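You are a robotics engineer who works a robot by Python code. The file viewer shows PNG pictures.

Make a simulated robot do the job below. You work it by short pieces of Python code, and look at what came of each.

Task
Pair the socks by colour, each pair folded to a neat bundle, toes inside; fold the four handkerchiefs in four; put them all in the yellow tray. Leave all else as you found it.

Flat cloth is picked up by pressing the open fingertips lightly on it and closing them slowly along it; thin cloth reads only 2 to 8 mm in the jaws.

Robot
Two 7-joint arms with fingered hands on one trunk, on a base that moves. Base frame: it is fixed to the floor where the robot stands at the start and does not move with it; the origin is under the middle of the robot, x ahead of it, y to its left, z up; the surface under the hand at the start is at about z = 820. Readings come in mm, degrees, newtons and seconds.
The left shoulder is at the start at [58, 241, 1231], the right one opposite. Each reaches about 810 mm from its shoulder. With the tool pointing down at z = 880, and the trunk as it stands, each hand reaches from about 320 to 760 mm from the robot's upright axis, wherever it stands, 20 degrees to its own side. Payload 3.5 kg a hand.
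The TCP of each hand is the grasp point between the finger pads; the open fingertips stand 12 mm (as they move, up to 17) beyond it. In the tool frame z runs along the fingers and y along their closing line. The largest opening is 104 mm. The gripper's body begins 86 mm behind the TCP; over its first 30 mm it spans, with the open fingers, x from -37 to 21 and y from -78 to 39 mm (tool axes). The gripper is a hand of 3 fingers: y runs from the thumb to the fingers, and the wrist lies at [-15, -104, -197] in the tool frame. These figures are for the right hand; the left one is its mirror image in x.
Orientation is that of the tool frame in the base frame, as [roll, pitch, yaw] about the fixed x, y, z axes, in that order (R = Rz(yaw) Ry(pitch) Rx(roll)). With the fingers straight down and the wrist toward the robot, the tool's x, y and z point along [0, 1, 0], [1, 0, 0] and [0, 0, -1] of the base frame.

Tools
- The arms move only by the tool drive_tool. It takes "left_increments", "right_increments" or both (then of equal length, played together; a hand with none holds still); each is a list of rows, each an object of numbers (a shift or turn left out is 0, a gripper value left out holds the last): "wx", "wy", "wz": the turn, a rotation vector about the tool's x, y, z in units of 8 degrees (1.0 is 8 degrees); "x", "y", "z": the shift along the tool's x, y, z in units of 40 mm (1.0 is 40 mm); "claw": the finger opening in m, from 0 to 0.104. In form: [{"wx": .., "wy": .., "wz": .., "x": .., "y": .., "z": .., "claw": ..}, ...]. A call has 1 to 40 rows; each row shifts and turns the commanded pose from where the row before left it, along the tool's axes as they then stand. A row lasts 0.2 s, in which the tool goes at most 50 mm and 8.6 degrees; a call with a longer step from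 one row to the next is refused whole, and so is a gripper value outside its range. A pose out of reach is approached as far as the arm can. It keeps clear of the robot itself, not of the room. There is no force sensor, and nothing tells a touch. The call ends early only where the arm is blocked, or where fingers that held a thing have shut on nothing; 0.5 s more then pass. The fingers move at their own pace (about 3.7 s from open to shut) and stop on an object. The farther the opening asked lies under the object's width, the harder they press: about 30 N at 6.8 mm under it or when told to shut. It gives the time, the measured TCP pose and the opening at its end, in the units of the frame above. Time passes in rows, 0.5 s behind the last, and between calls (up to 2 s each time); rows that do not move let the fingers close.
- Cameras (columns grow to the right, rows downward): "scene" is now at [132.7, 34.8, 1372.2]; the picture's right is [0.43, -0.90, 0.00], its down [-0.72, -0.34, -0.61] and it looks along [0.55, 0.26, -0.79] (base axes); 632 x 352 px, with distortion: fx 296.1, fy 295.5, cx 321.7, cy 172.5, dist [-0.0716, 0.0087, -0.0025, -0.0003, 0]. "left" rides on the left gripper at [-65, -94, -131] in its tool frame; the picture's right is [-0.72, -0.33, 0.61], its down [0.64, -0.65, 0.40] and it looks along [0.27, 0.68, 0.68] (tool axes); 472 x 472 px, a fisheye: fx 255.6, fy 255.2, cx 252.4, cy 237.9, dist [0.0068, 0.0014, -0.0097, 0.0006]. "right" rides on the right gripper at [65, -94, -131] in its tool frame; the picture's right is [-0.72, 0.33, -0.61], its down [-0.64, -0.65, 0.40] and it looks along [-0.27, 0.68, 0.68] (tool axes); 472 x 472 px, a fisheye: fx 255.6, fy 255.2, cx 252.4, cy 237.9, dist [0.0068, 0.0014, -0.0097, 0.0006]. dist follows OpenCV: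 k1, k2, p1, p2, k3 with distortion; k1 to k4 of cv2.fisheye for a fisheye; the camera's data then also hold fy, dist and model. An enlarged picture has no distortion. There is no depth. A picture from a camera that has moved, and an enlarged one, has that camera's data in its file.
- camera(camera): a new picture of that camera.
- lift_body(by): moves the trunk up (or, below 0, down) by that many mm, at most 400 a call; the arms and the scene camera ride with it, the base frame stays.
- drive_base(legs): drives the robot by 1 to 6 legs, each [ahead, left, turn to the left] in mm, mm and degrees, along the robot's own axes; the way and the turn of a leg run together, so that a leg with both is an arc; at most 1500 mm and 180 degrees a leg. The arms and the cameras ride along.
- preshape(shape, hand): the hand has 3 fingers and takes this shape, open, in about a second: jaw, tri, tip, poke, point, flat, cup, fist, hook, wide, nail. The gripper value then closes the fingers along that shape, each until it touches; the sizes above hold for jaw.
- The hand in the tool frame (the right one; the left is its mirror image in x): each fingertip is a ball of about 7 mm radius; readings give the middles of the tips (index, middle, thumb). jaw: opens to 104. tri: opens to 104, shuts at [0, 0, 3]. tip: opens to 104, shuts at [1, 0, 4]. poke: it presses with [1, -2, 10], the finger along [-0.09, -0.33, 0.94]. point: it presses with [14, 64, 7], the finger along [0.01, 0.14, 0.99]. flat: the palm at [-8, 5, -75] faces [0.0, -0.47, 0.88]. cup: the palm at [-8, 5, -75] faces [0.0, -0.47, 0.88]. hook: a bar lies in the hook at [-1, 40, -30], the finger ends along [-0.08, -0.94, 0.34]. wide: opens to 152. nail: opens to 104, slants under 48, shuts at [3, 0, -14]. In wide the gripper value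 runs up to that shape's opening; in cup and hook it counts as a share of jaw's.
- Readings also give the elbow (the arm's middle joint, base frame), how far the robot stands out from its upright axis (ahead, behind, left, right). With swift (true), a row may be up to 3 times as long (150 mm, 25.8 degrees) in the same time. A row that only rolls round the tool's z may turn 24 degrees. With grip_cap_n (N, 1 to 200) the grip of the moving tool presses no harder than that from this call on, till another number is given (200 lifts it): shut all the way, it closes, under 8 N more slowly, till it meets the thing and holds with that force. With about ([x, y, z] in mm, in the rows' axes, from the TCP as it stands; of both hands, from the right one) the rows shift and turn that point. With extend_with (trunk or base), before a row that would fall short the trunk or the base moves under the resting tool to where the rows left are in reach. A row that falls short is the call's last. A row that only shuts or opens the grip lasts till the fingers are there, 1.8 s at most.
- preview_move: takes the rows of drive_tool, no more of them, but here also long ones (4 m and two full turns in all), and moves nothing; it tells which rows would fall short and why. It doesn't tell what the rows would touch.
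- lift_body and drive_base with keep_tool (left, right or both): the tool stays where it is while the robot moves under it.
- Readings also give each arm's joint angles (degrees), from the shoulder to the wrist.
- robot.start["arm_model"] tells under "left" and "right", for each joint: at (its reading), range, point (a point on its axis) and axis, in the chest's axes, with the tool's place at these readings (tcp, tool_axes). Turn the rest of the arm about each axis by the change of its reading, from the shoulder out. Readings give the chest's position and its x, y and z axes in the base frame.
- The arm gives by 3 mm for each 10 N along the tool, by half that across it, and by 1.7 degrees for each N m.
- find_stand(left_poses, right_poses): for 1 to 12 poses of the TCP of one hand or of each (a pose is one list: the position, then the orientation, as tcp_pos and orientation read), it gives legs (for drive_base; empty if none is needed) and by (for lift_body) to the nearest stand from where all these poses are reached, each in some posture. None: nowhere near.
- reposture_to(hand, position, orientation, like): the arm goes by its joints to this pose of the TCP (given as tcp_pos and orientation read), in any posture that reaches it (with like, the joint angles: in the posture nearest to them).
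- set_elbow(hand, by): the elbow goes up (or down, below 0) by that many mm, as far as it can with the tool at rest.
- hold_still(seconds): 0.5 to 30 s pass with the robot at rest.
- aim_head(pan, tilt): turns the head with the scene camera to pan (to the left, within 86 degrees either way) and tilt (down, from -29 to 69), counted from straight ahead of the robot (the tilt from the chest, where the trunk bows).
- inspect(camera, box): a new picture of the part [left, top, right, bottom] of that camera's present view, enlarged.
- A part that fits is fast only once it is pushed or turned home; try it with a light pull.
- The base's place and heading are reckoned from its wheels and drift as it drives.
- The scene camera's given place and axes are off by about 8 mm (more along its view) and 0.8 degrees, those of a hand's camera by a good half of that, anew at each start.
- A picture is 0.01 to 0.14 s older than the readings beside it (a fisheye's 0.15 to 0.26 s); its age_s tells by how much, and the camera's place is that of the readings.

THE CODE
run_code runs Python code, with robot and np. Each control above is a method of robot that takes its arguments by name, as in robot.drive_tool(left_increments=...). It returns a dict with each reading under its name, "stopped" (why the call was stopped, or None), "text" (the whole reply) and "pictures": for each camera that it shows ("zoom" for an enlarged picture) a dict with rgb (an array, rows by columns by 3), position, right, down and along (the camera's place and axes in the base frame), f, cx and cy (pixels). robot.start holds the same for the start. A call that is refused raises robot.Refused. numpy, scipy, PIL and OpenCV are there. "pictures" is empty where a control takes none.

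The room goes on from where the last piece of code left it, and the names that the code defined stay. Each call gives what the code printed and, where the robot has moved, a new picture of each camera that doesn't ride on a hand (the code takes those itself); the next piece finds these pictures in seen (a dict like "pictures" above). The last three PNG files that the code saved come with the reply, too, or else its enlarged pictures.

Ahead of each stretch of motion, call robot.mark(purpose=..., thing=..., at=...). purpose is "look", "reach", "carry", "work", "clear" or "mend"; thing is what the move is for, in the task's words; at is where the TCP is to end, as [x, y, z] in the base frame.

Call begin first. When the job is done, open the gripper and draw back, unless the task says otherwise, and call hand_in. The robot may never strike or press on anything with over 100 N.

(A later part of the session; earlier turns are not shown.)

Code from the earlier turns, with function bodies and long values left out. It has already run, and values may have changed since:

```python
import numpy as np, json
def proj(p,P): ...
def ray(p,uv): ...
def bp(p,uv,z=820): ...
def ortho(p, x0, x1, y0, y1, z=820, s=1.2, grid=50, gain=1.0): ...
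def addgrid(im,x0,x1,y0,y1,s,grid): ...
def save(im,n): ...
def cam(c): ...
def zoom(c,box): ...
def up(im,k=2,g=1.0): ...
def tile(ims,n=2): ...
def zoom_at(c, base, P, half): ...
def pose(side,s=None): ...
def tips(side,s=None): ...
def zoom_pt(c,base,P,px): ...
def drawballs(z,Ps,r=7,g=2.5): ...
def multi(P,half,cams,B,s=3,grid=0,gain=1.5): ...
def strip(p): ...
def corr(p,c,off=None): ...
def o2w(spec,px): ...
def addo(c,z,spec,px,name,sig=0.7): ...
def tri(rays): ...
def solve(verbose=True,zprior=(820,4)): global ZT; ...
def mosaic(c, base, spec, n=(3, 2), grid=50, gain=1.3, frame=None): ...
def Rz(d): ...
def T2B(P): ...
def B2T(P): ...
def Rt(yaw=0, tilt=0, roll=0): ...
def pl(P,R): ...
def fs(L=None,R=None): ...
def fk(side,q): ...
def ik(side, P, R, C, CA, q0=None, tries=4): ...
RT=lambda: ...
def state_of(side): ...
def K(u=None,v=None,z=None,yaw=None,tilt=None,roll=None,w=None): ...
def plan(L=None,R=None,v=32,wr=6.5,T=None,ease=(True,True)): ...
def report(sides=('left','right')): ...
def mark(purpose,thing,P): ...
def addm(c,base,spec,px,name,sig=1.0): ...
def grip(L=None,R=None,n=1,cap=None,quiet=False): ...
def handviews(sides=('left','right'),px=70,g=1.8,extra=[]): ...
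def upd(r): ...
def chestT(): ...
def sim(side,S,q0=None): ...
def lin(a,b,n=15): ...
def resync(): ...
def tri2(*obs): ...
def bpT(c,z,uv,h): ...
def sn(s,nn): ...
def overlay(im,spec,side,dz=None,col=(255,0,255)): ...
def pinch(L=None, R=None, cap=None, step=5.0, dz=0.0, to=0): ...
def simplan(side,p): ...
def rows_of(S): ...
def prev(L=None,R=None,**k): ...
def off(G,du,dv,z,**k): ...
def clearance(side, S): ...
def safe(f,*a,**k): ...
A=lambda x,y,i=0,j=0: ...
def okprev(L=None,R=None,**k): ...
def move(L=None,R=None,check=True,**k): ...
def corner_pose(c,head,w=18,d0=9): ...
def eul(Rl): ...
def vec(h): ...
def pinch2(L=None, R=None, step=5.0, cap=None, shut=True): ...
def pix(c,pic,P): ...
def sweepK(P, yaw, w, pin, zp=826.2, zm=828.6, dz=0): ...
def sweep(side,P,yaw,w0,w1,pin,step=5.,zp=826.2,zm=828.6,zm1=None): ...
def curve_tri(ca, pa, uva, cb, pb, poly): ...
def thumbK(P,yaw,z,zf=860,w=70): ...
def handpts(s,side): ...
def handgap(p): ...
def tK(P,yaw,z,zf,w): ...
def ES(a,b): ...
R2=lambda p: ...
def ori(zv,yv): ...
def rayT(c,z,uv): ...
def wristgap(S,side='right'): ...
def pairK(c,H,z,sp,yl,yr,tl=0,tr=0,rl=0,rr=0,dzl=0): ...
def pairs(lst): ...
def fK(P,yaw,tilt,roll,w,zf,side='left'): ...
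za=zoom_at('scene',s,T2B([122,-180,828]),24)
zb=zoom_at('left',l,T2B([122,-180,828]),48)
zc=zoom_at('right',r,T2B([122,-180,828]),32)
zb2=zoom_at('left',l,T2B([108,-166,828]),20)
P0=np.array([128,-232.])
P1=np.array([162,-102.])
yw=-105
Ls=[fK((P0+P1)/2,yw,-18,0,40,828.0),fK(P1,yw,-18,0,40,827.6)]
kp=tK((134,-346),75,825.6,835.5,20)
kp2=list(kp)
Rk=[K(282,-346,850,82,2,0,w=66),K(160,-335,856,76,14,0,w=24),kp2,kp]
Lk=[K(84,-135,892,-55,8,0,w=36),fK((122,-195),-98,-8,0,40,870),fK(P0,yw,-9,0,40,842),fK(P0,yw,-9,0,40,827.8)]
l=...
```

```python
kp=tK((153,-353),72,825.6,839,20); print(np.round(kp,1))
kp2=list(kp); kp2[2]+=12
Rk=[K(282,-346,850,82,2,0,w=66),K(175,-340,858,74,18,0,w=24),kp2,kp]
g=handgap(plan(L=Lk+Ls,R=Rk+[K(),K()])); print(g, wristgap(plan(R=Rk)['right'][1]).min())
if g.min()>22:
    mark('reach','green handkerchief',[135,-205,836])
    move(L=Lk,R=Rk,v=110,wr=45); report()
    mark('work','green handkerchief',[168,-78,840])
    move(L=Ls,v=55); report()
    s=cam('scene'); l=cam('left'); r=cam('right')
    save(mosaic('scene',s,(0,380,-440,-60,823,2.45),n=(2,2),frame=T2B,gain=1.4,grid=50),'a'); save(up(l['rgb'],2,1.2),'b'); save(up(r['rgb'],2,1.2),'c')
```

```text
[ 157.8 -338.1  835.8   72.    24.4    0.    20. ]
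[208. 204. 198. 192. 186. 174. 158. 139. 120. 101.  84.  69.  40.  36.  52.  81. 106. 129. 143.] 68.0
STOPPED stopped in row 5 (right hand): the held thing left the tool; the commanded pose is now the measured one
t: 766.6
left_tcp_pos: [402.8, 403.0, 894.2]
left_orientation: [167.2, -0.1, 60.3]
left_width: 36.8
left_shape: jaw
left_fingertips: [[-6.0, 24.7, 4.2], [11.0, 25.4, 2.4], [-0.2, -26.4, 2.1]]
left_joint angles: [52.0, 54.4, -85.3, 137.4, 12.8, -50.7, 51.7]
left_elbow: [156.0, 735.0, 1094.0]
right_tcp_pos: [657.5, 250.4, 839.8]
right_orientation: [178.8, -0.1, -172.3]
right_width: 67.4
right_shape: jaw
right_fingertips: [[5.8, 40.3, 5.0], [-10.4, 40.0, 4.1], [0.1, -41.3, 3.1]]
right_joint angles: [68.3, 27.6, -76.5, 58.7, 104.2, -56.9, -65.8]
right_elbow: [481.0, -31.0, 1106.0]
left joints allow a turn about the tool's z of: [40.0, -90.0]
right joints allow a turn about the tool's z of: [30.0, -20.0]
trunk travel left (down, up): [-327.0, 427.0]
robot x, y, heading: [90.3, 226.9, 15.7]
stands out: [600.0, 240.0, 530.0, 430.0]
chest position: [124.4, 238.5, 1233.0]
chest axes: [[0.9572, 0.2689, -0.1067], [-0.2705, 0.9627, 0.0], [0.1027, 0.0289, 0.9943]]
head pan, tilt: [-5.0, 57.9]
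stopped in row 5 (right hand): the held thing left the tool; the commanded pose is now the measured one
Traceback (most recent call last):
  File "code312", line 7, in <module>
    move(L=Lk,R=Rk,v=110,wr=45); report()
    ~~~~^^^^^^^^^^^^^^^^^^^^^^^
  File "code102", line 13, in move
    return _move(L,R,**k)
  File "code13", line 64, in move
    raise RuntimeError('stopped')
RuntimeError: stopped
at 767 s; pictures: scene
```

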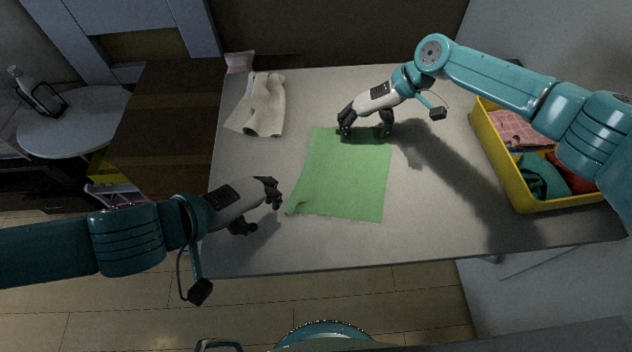

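```python
resync()
Rk=[K(276,-346,852,81,3,0,w=62),K(175,-340,858,74,18,0,w=24),kp2,kp]
Lk=[K(88,-142,890,-60,6,0,w=36),fK((122,-195),-98,-8,0,40,870),fK(P0,yw,-9,0,40,842),fK(P0,yw,-9,0,40,827.8)]
move(L=Lk,R=Rk,v=110,wr=45); report()
mark('work','green handkerchief',[168,-78,840])
move(L=Ls,v=55); report()
s=cam('scene'); l=cam('left'); r=cam('right')
save(mosaic('scene',s,(0,380,-440,-60,823,2.45),n=(2,2),frame=T2B,gain=1.4,grid=50),'a'); save(up(l['rgb'],2,1.2),'b'); save(up(r['rgb'],2,1.2),'c')
```

```text
t 772.2 rows 26
left cmd [ 132.3 -206.2  836.2 -105.    -9.     0.    40. ] meas [ 132.2 -206.5  836.5 -105.    -8.8   -0.2   40. ] tipz [828.5 828.1 838. ] elbow [  67.  106. 1137.]
right cmd [ 157.8 -338.1  835.8   72.    24.4    0.    20. ] meas [ 158.  -338.8  838.6   71.9   24.2    0.1   18.8] tipz [842.1 841.1 830. ] elbow [ -86. -677. 1070.]
left cmd [ 132.3 -206.2  836.2 -105.    -9.     0.    40. ] meas [ 132.2 -206.5  836.5 -105.    -8.8   -0.2   40. ] tipz [828.5 828.1 838. ] elbow [  67.  106. 1137.]
right cmd [ 157.8 -338.1  835.8   72.    24.4    0.    20. ] meas [ 158.  -338.8  838.6   71.9   24.2    0.1   18.8] tipz [842.1 841.1 830. ] elbow [ -86. -677. 1070.]
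t 773.8 rows 5
left cmd [ 165.9  -77.8  839.9 -105.   -18.     0.    40. ] meas [ 165.4  -77.5  840.2 -104.9  -18.     0.    40.6] tipz [828.1 827.9 846.2] elbow [  48.  171. 1167.]
left cmd [ 165.9  -77.8  839.9 -105.   -18.     0.    40. ] meas [ 165.4  -77.5  840.2 -104.9  -18.     0.    40.6] tipz [828.1 827.9 846.2] elbow [  48.  171. 1167.]
right cmd [ 157.8 -338.1  835.8   72.    24.4    0.    20. ] meas [ 158.5 -337.5  839.7   71.9   24.3    0.1   18.8] tipz [843.3 842.3 830.4] elbow [ -86. -677. 1070.]
at 774 s; pictures: scene, a.png, b.png, c.png
```

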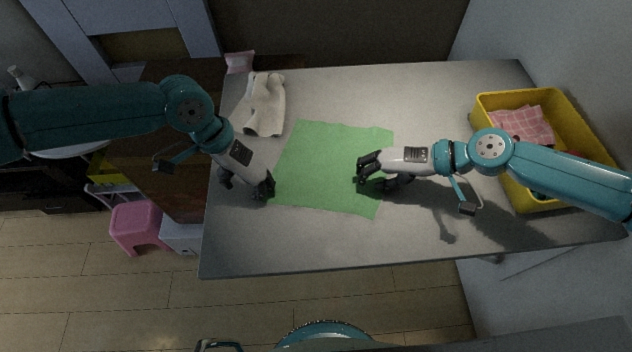

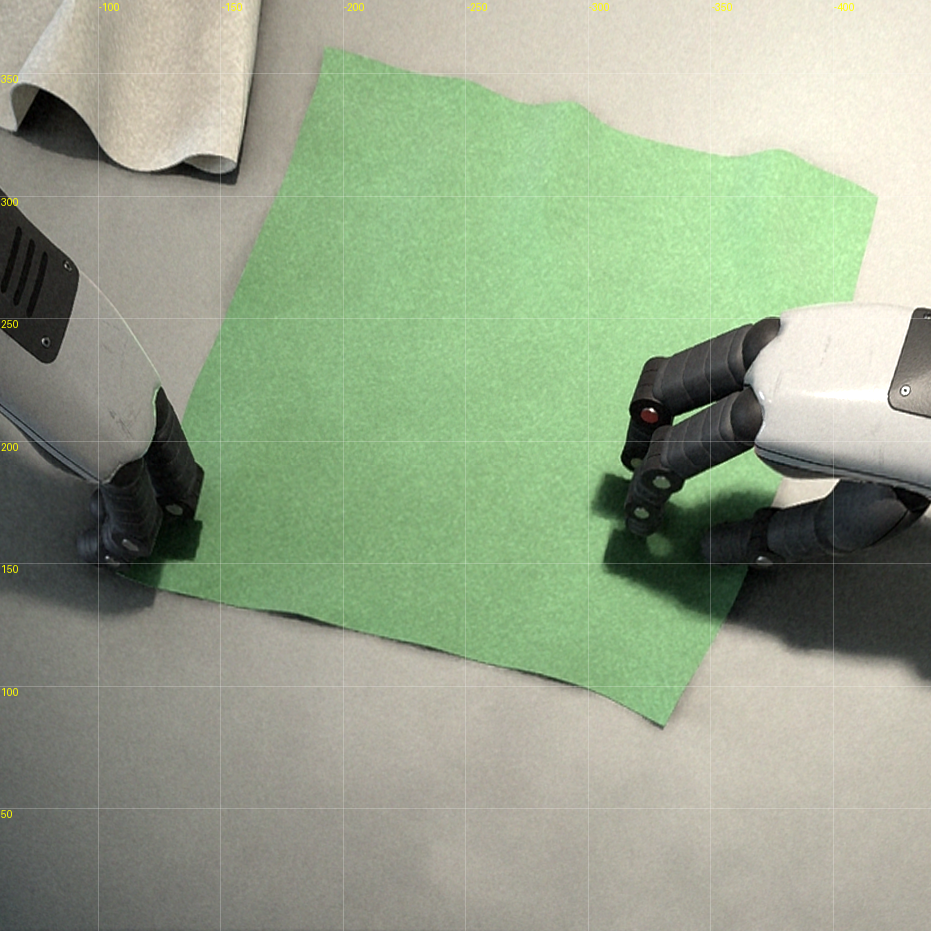

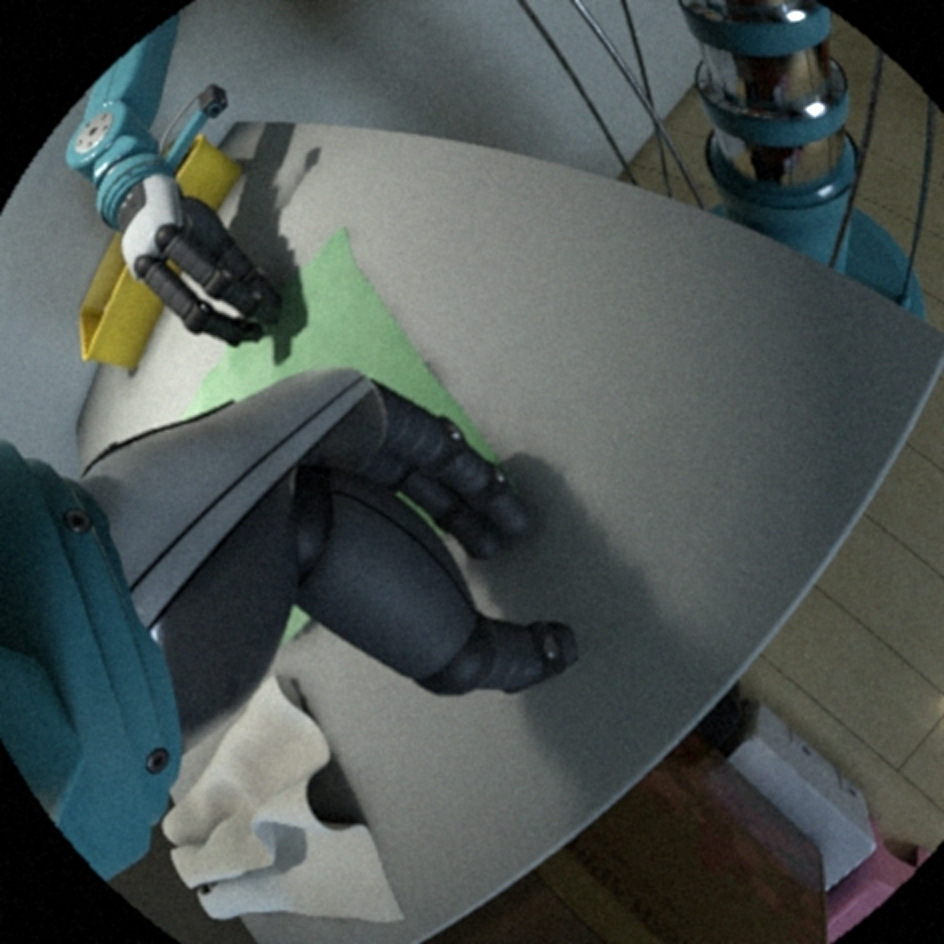

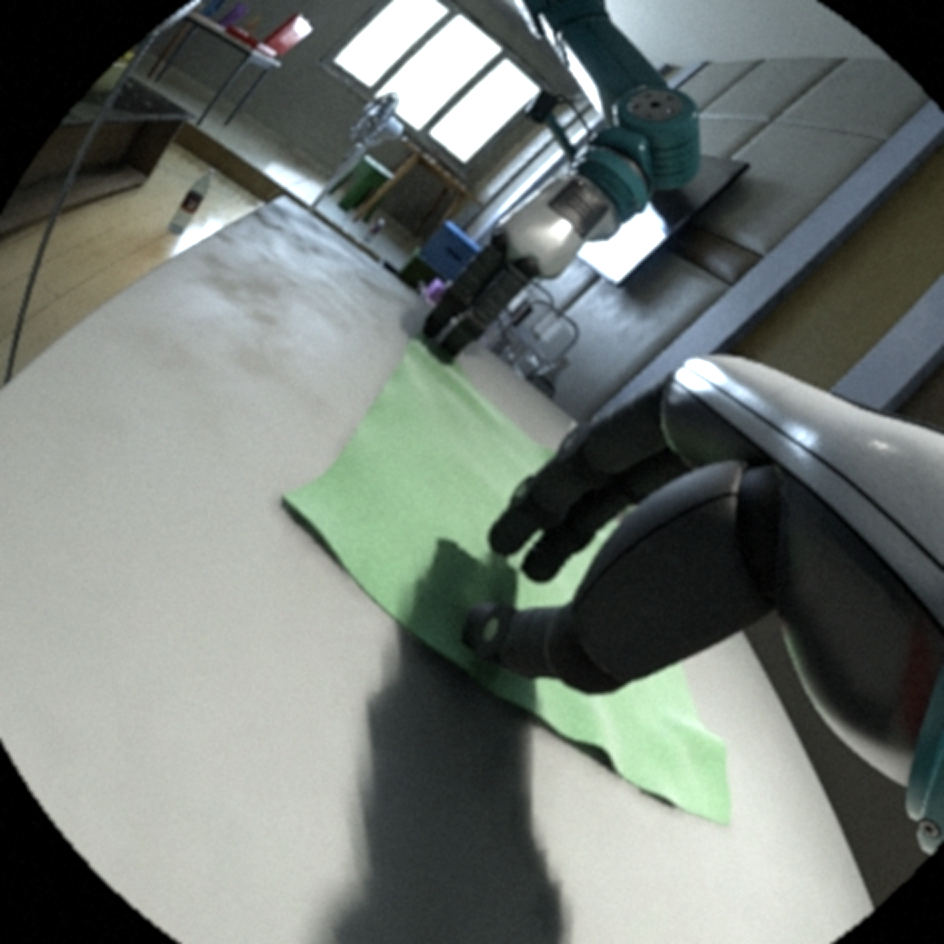

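```python
zc1=zoom_at('scene',s,T2B([360,-193,821]),12); zc2=zoom_at('scene',s,T2B([300,-418,821]),12); zc3=zoom_at('scene',s,T2B([83,-331,821]),12); zc4=zoom_at('scene',s,T2B([146,-106,821]),12)
save(tile([z['rgb'] for z in (zc1,zc2,zc4,zc3)],2),'a')
C1=np.array([360,-193.]);C2=np.array([299,-418.]);C3=np.array([83,-331.]);C4=np.array([146,-105.])
ml=(C1+C4)/2; mr=(C2+C3)/2; e=(mr-ml)/np.linalg.norm(mr-ml); n_=np.array([0.926,-0.377])
pl=ml+19*e+3*n_; pr=mr-19*e+3*n_; print(pl,pr,np.linalg.norm(pl-pr))
for dy,dr in ((0,0),(4,3),(5,4)):
    Lk=[K(170,-85,865,-100,-12,0,42),K(pl[0]-8,pl[1]+8,870,-30,0,-dr,50),K(pl[0],pl[1],850,-18-dy,1,-dr,50),K(pl[0],pl[1],830,-18-dy,1,-dr,50)]
    Rk=[K(160,-340,862,66,20,0,26),K(pr[0]-2,pr[1]-6,870,0,2,dr,50),K(pr[0],pr[1],850,-18+dy,1,dr,50),K(pr[0],pr[1],830,-18+dy,1,dr,50)]
    print(dy,dr,handgap(plan(L=Lk,R=Rk)).min())
prev(L=Lk,R=Rk)
```

```text
[ 250.74 -168.45] [ 198.82 -357.31] 195.8680183351285
0 0 16.0
4 3 44.0
5 4 52.0
17 rows ['every row is in reach']
right max err 0.5 elbow v min -692.0 end [ -65. -596. 1009.] q [ 37.  33. -59. 111.   7. -83.  75.]
at 774 s; pictures: scene, a.png
```

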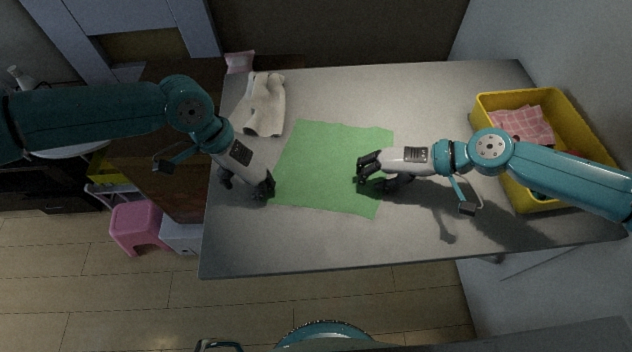

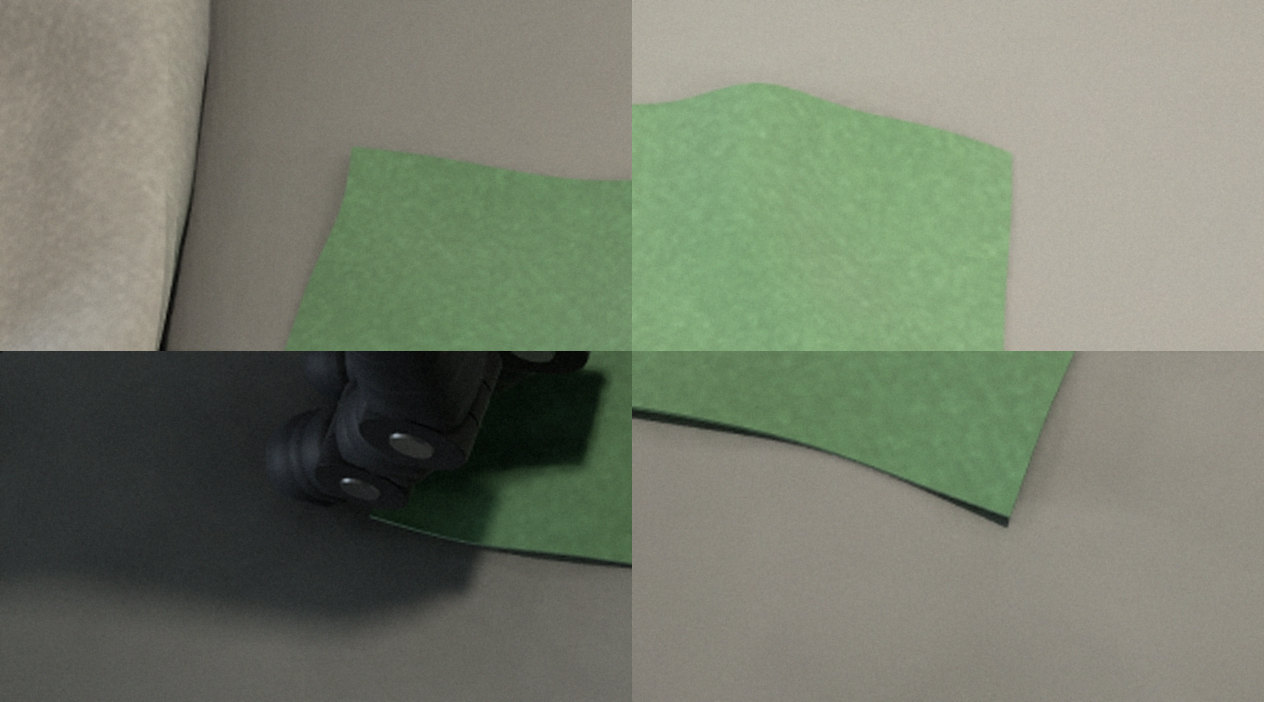

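```python
dy,dr=4,2
Lk=[K(172,-88,865,-98,-12,0,42),K(pl[0]-8,pl[1]+8,868,-32,0,-dr,50),K(pl[0],pl[1],846,-18-dy,1,-dr,50)]
Rk=[K(160,-340,862,66,20,0,26),K(pr[0]-2,pr[1]-6,868,2,2,dr,50),K(pr[0],pr[1],846,-18+dy,1,dr,50)]
print(handgap(plan(L=Lk,R=Rk)).min())
mark('reach','green handkerchief',[pr[0],pr[1],830])
move(L=Lk,R=Rk,v=110,wr=45); report()
s=cam('scene'); l=cam('left'); r=cam('right')
sp=(40,400,-450,-70,821,2.45)
save(mosaic('scene',s,sp,n=(2,2),frame=T2B,gain=1.4,grid=50),'a'); save(mosaic('left',l,sp,n=(2,2),frame=T2B,gain=1.3,grid=50),'b'); save(mosaic('right',r,sp,n=(2,2),frame=T2B,gain=1.3,grid=50),'c')
```

```text
39.0
t 780.4 rows 29
left cmd [ 250.7 -168.5  846.   -22.     1.    -2.    50. ] meas [ 251.  -168.3  846.   -22.     1.    -1.9   49.2] tipz [842.9 842.  842.1] elbow [  47.  137. 1116.]
right cmd [ 198.8 -357.3  846.   -14.     1.     2.    50. ] meas [ 198.4 -357.5  845.6  -14.     0.9    2.    48. ] tipz [842.  841.1 842.1] elbow [ -65. -584. 1001.]
left cmd [ 250.7 -168.5  846.   -22.     1.    -2.    50. ] meas [ 251.  -168.3  846.   -22.     1.    -1.9   49.2] tipz [842.9 842.  842.1] elbow [  47.  137. 1116.]
right cmd [ 198.8 -357.3  846.   -14.     1.     2.    50. ] meas [ 198.4 -357.5  845.6  -14.     0.9    2.    48. ] tipz [842.  841.1 842.1] elbow [ -65. -584. 1001.]
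at 780 s; pictures: scene, a.png, b.png, c.png
```

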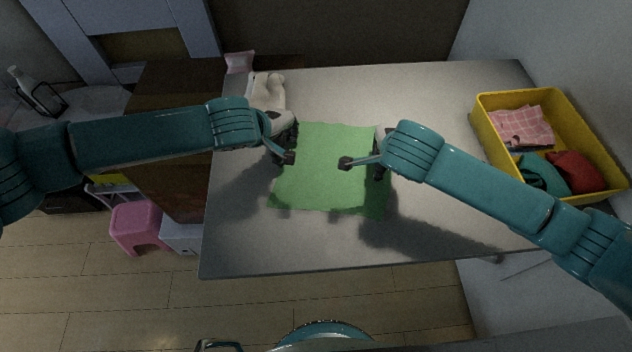

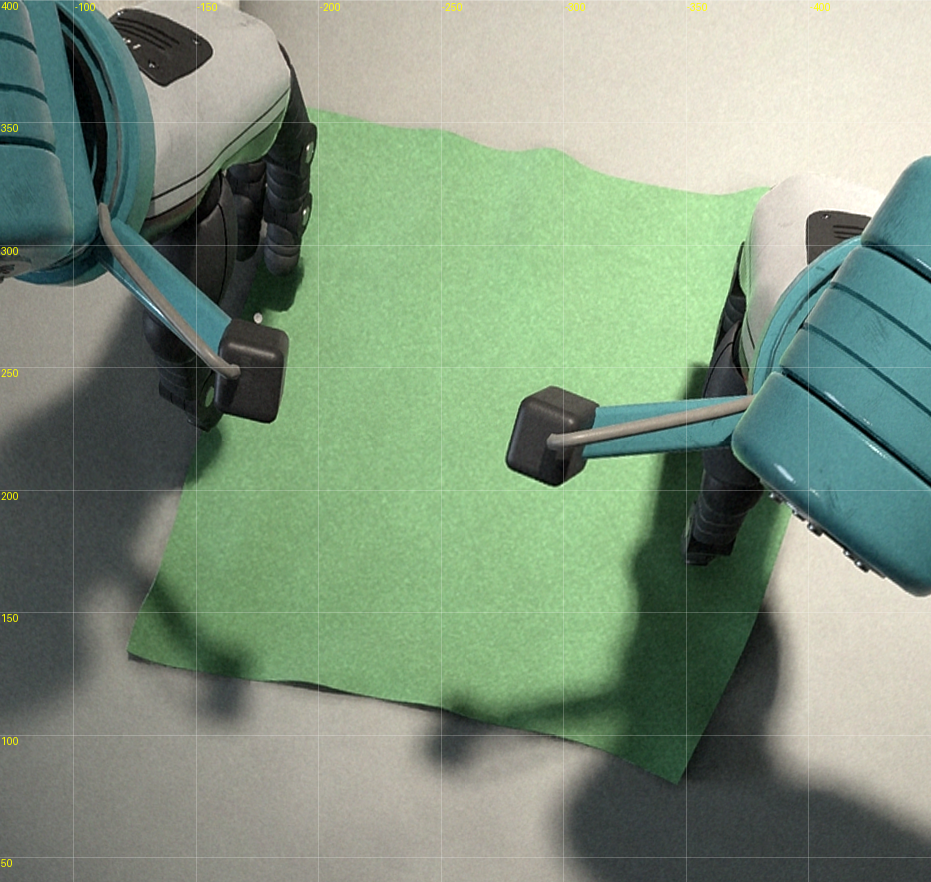

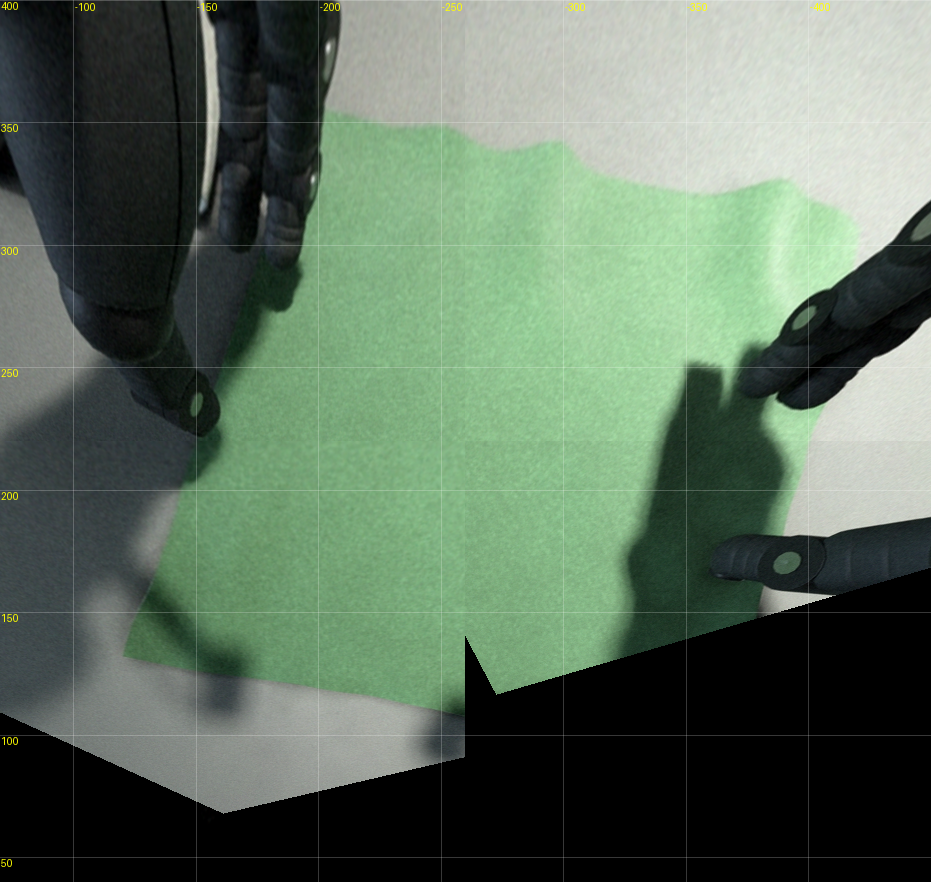

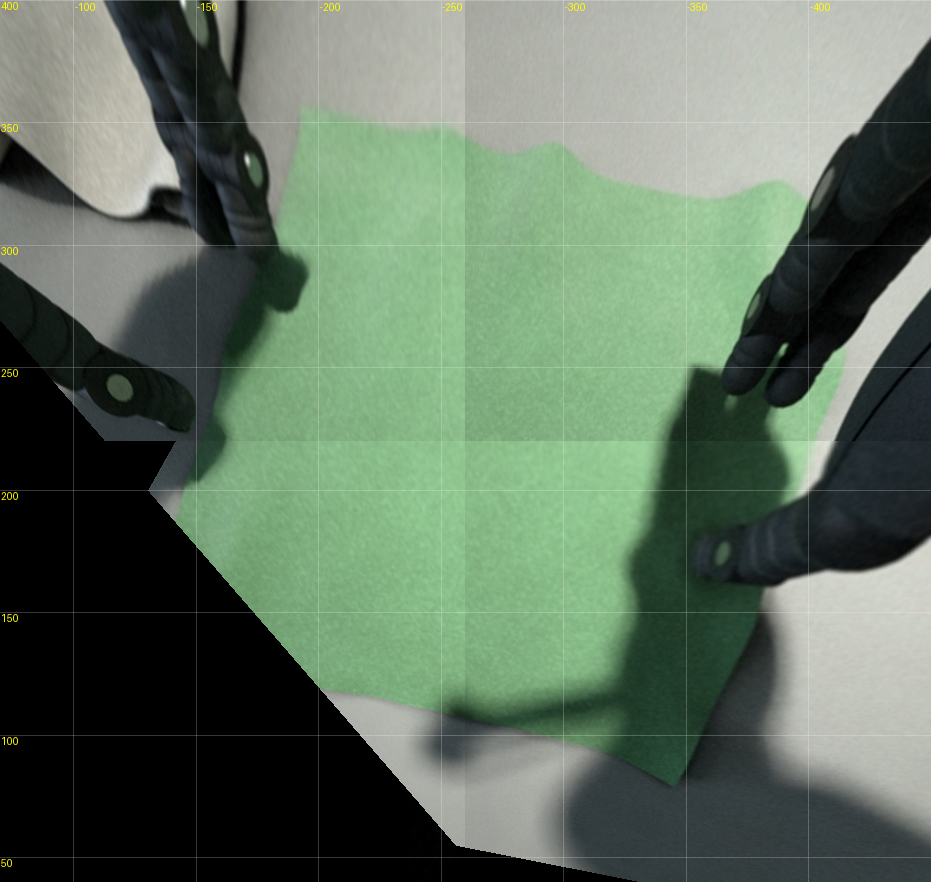

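```python
pl=np.array([243.3,-177.]); pr=np.array([196.9,-375.])
Lk=[K(pl[0],pl[1],837,-19,1,-1),K(pl[0],pl[1],830.0,-19,1,-1)]; Rk=[K(pr[0],pr[1],837,-13,1,1),K(pr[0],pr[1],830.0,-13,1,1)]
print(handgap(plan(L=Lk,R=Rk)).min())
move(L=Lk,R=Rk,v=45); report()
mark('work','green handkerchief',[pr[0],pr[1],830])
pinch(L=0,R=0,cap=14,step=4); report()
s=cam('scene'); l=cam('left'); r=cam('right')
save(mosaic('scene',s,sp,n=(2,2),frame=T2B,gain=1.4,grid=50),'a'); save(up(l['rgb'],2,1.2),'b'); save(up(r['rgb'],2,1.2),'c')
```

```text
39.0
t 781.2 rows 3
left cmd [ 243.3 -177.   830.   -19.     1.    -1.    50. ] meas [ 243.6 -177.5  832.4  -19.1    1.    -1.    49.6] tipz [829.2 828.6 829.2] elbow [  46.  124. 1103.]
right cmd [ 196.9 -375.   830.   -13.     1.     1.    50. ] meas [ 197.4 -374.9  832.9  -13.     1.     1.1   48.6] tipz [829.3 828.6 829.3] elbow [ -71. -598. 1006.]
left cmd [ 243.3 -177.   830.   -19.     1.    -1.    50. ] meas [ 243.6 -177.5  832.4  -19.1    1.    -1.    49.6] tipz [829.2 828.6 829.2] elbow [  46.  124. 1103.]
right cmd [ 196.9 -375.   830.   -13.     1.     1.    50. ] meas [ 197.4 -374.9  832.9  -13.     1.     1.1   48.6] tipz [829.3 828.6 829.3] elbow [ -71. -598. 1006.]
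t 786.2
left cmd [ 243.3 -177.   830.   -19.     1.    -1.     0. ] meas [ 243.2 -177.   831.3  -19.1    1.    -1.    11.2] tipz [827.9 829.3 831.8] elbow [  46.  125. 1102.]
right cmd [ 196.9 -375.   830.   -13.     1.     1.     0. ] meas [ 196.7 -374.5  831.7  -13.     1.2    1.1   11.4] tipz [828.2 828.3 832.1] elbow [ -71. -598. 1005.]
left cmd [ 243.3 -177.   830.   -19.     1.    -1.     0. ] meas [ 243.2 -177.   831.3  -19.1    1.    -1.    11.2] tipz [827.9 829.3 831.8] elbow [  46.  125. 1102.]
right cmd [ 196.9 -375.   830.   -13.     1.     1.     0. ] meas [ 196.7 -374.5  831.7  -13.     1.2    1.1   11.4] tipz [828.2 828.3 832.1] elbow [ -71. -598. 1005.]
at 786 s; pictures: scene, a.png, b.png, c.png
```

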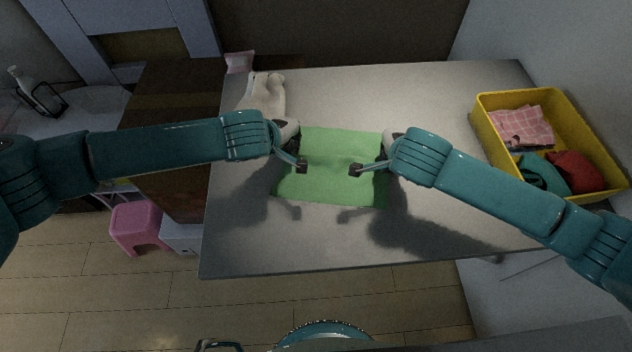

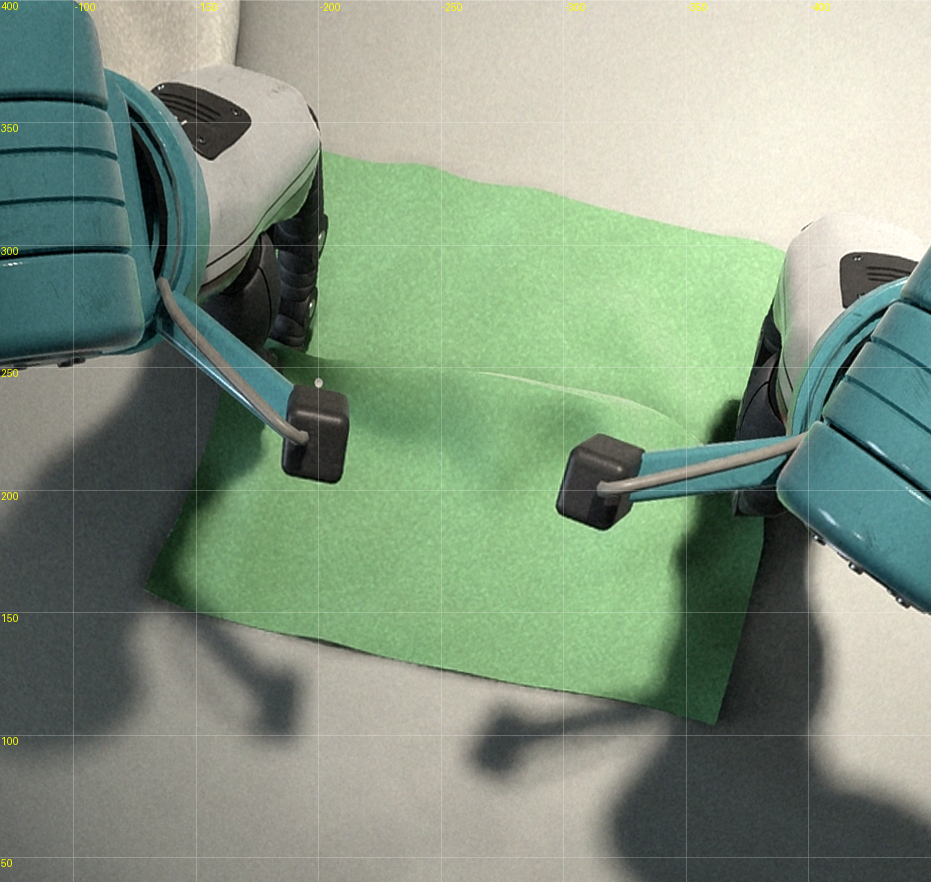

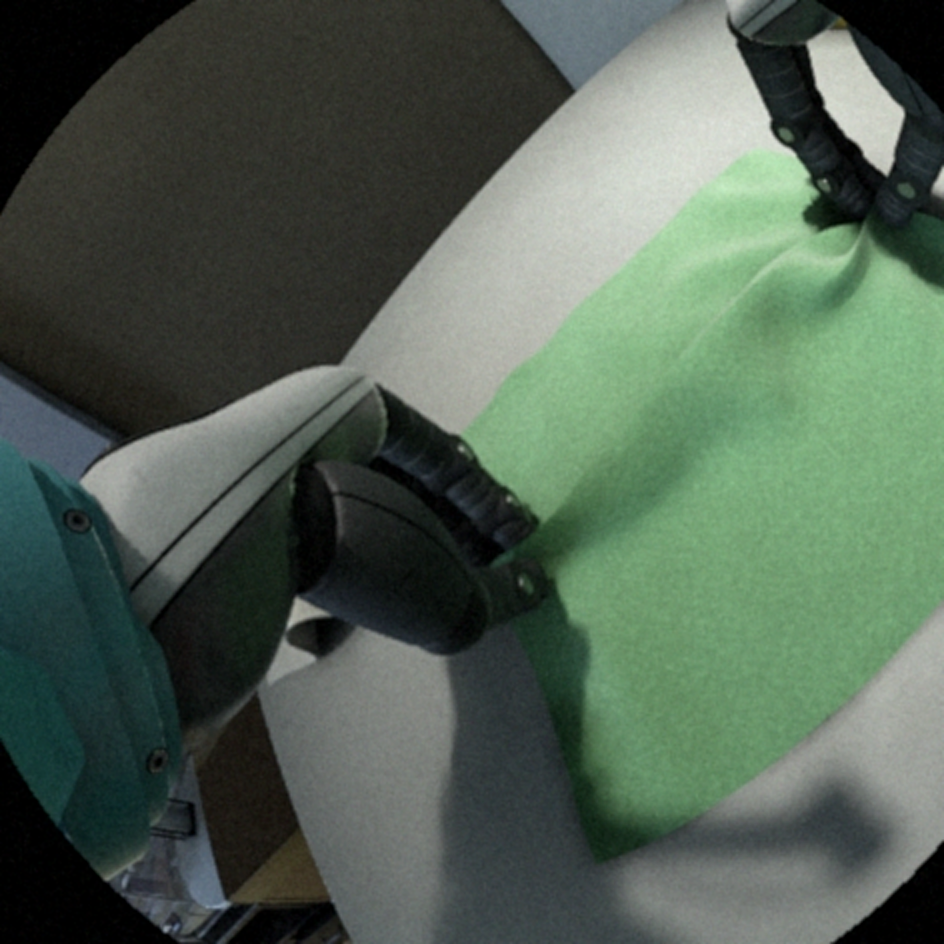

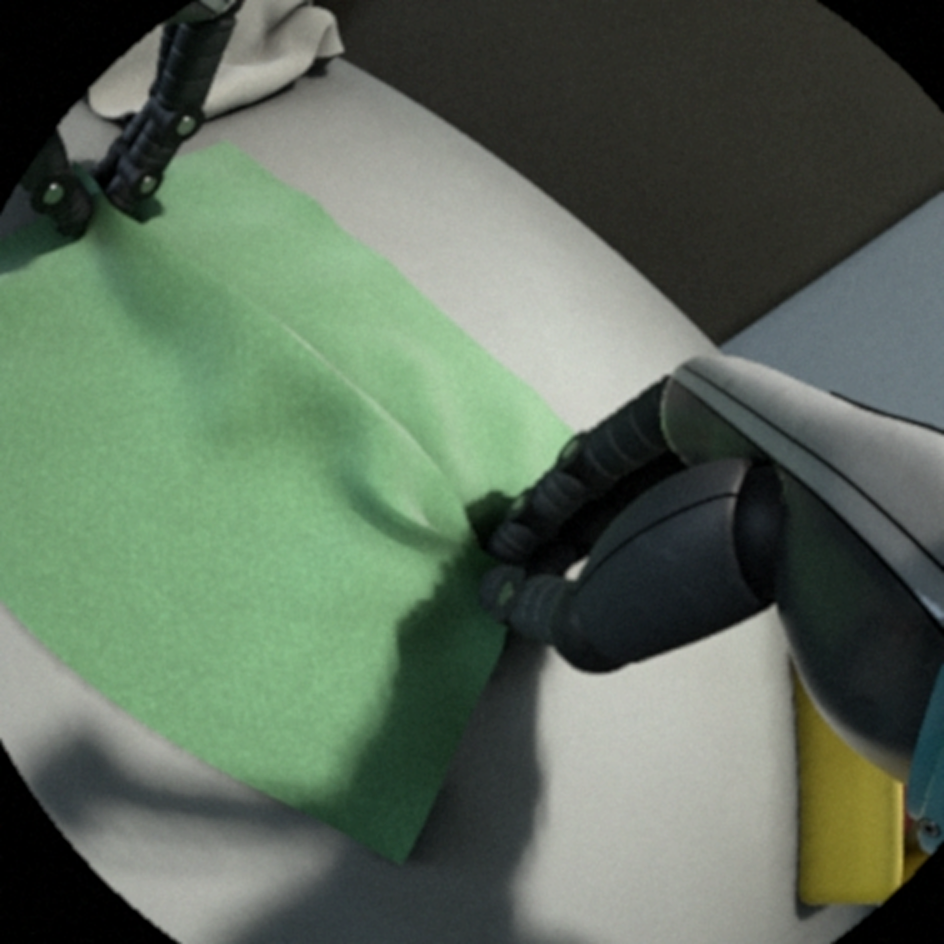

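```python
mark('work','green handkerchief',[165,-300,936])
move(L=[K(z=852)],R=[K(z=852)],v=35); report()
c0=(pl+pr)/2; H0=np.degrees(np.arctan2((pr-pl)[0],-(pr-pl)[1])); print(c0,H0)
Lk,Rk=pairs([(c0,H0,900,204,-19,-13,1,1,-1,1),(c0+[-6,-3],H0+2,934,205,-16,-9,0,0,-2,2),((168,-300),0,938,205,-4,4,0,0,-3,3)])
print(handgap(plan(L=Lk,R=Rk)).min())
move(L=Lk,R=Rk,v=70,wr=25); report()
s=cam('scene'); l=cam('left'); r=cam('right')
save(up(s['rgb'],2),'a'); save(up(l['rgb'],2,1.2),'b'); save(up(r['rgb'],2,1.2),'c')
```

```text
t 787.5 rows 3
left cmd [ 243.3 -177.   852.   -19.     1.    -1.     0. ] meas [ 243.2 -177.3  851.9  -19.     1.    -1.     9. ] tipz [847.6 849.5 852.4] elbow [  48.  129. 1111.]
right cmd [ 196.9 -375.   852.   -13.     1.     1.     0. ] meas [ 197.  -375.4  851.6  -13.     1.     1.    10.2] tipz [848.8 849.2 852. ] elbow [ -66. -600. 1009.]
left cmd [ 243.3 -177.   852.   -19.     1.    -1.     0. ] meas [ 243.2 -177.3  851.9  -19.     1.    -1.     9. ] tipz [847.6 849.5 852.4] elbow [  48.  129. 1111.]
right cmd [ 196.9 -375.   852.   -13.     1.     1.     0. ] meas [ 197.  -375.4  851.6  -13.     1.     1.    10.2] tipz [848.8 849.2 852. ] elbow [ -66. -600. 1009.]
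[ 220.1 -276. ] -13.188896296303323
39.0
t 789.1 rows 5
left cmd [ 168.  -197.5  938.    -4.     0.    -3.     0. ] meas [ 168.6 -197.1  937.6   -3.8    0.1   -2.9    9. ] tipz [933.3 934.7 938.1] elbow [  64.  115. 1135.]
right cmd [ 168.  -402.5  938.     4.     0.     3.     0. ] meas [ 167.4 -402.3  937.8    3.8    0.1    3.    10. ] tipz [935.  934.8 938.3] elbow [ -80. -661. 1054.]
left cmd [ 168.  -197.5  938.    -4.     0.    -3.     0. ] meas [ 168.6 -197.1  937.6   -3.8    0.1   -2.9    9. ] tipz [933.3 934.7 938.1] elbow [  64.  115. 1135.]
right cmd [ 168.  -402.5  938.     4.     0.     3.     0. ] meas [ 167.4 -402.3  937.8    3.8    0.1    3.    10. ] tipz [935.  934.8 938.3] elbow [ -80. -661. 1054.]
at 790 s; pictures: scene, a.png, b.png, c.png
```

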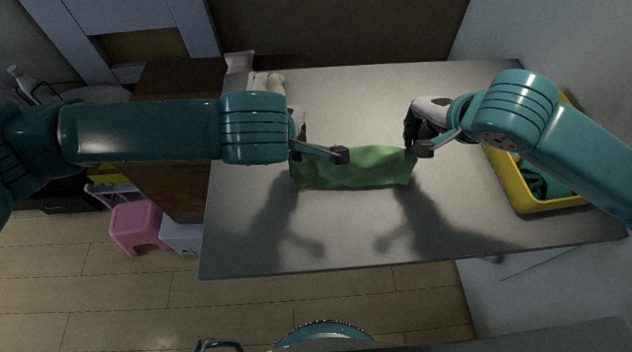

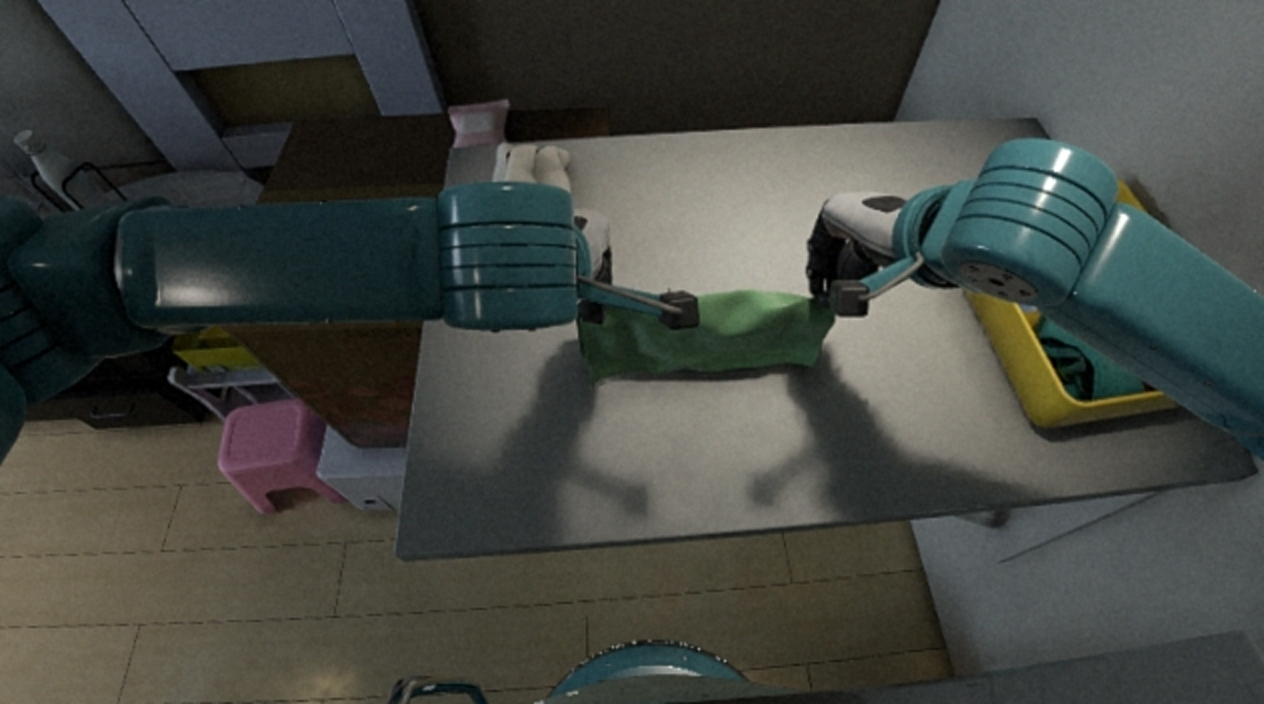

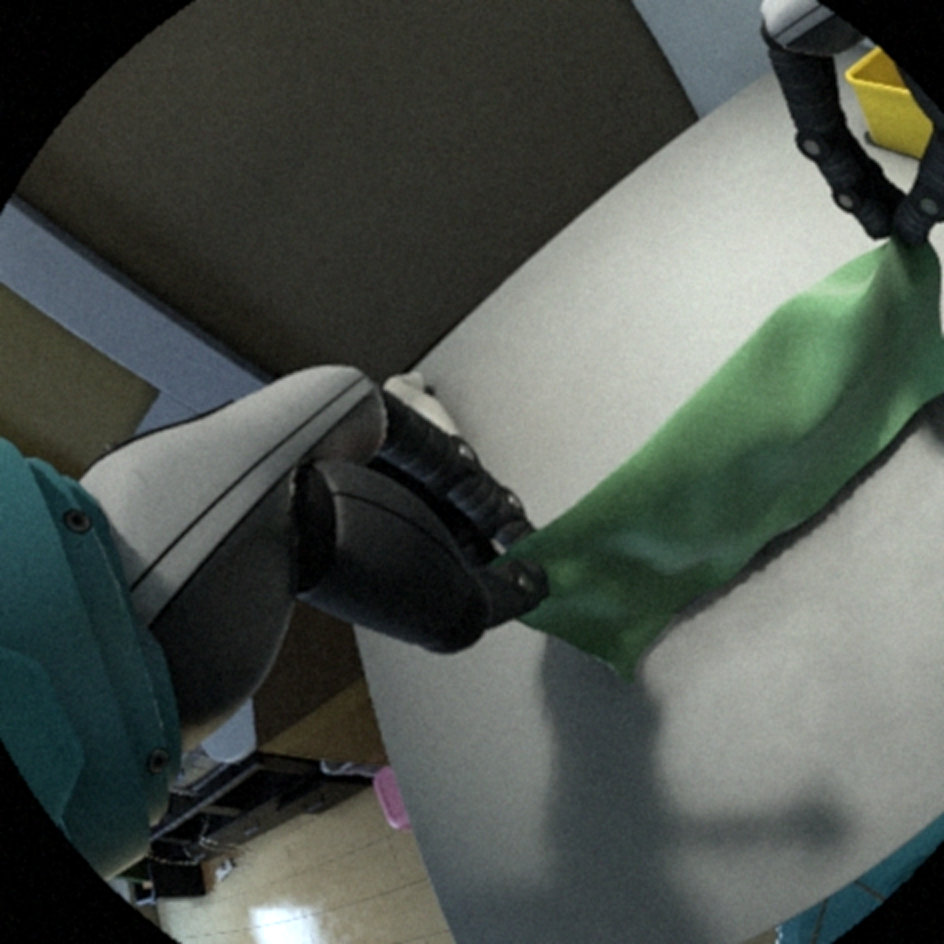

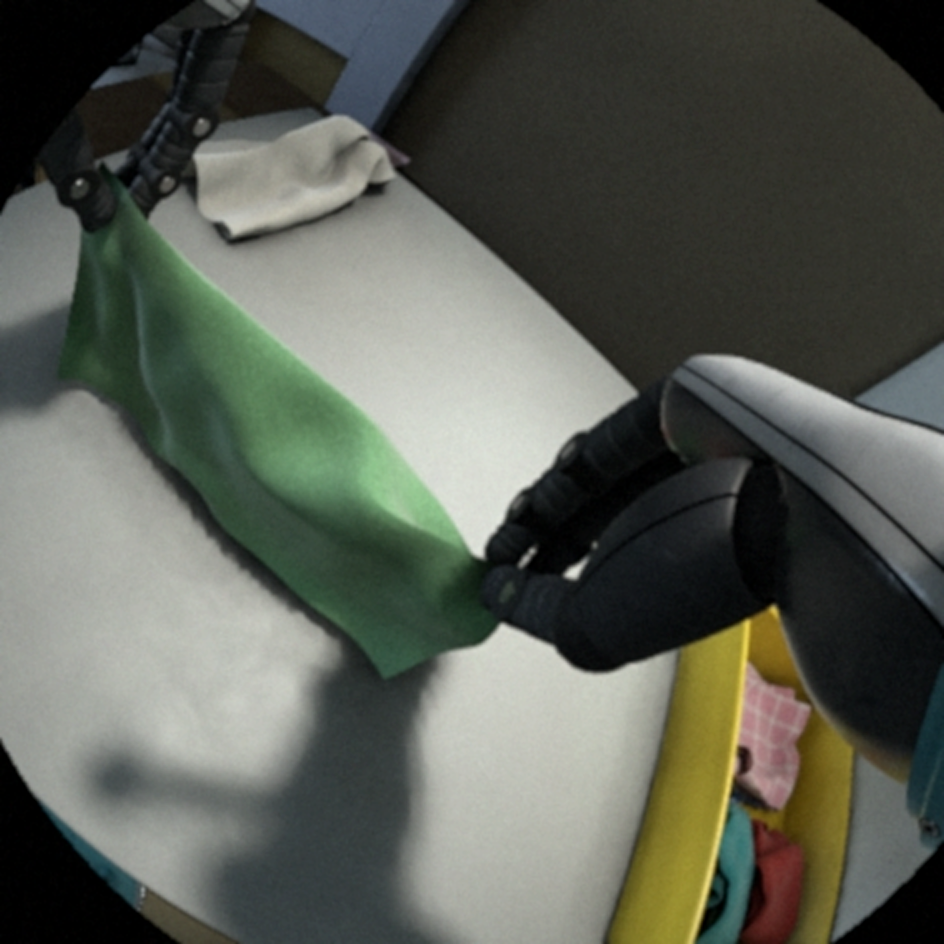

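```python
H=4; d=np.array([np.cos(np.radians(H)),np.sin(np.radians(H))]); c1=np.array([168,-302.])
Lk,Rk=pairs([(c1+d*s_,H,z_,205,H-4,H+4,t_,t_,-3,3) for s_,z_,t_ in ((10,918,0),(40,886,-3),(78,856,-8),(112,840,-12))])
prev(L=Lk,R=Rk); print(handgap(plan(L=Lk,R=Rk)).min())
mark('work','green handkerchief',[280,-294,836])
move(L=Lk,R=Rk,v=70,wr=25); report()
s=cam('scene'); l=cam('left'); r=cam('right')
sp=(100,360,-440,-160,823,3.3)
save(mosaic('scene',s,sp,n=(2,2),frame=T2B,gain=1.4,grid=50),'a'); save(up(l['rgb'],2,1.2),'b'); save(up(r['rgb'],2,1.2),'c')
```

```text
7 rows ['every row is in reach']
right max err 0.0 elbow v min -662.0 end [  -7. -580. 1048.] q [ 51.  29. -51.  82.  40. -72.  31.]
48.0
t 792.8 rows 6
left cmd [ 272.6 -191.9  840.     0.   -12.    -3.     0. ] meas [ 272.6 -192.2  840.     0.1  -11.9   -3.1    9. ] tipz [833.7 834.7 841.1] elbow [  65.   65. 1112.]
right cmd [ 286.9 -396.4  840.     8.   -12.     3.     0. ] meas [ 286.8 -396.5  839.5    8.2  -11.9    2.8   10. ] tipz [834.7 834.5 840.8] elbow [  -6. -580. 1049.]
left cmd [ 272.6 -191.9  840.     0.   -12.    -3.     0. ] meas [ 272.6 -192.2  840.     0.1  -11.9   -3.1    9. ] tipz [833.7 834.7 841.1] elbow [  65.   65. 1112.]
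right cmd [ 286.9 -396.4  840.     8.   -12.     3.     0. ] meas [ 286.8 -396.5  839.5    8.2  -11.9    2.8   10. ] tipz [834.7 834.5 840.8] elbow [  -6. -580. 1049.]
at 793 s; pictures: scene, a.png, b.png, c.png
```

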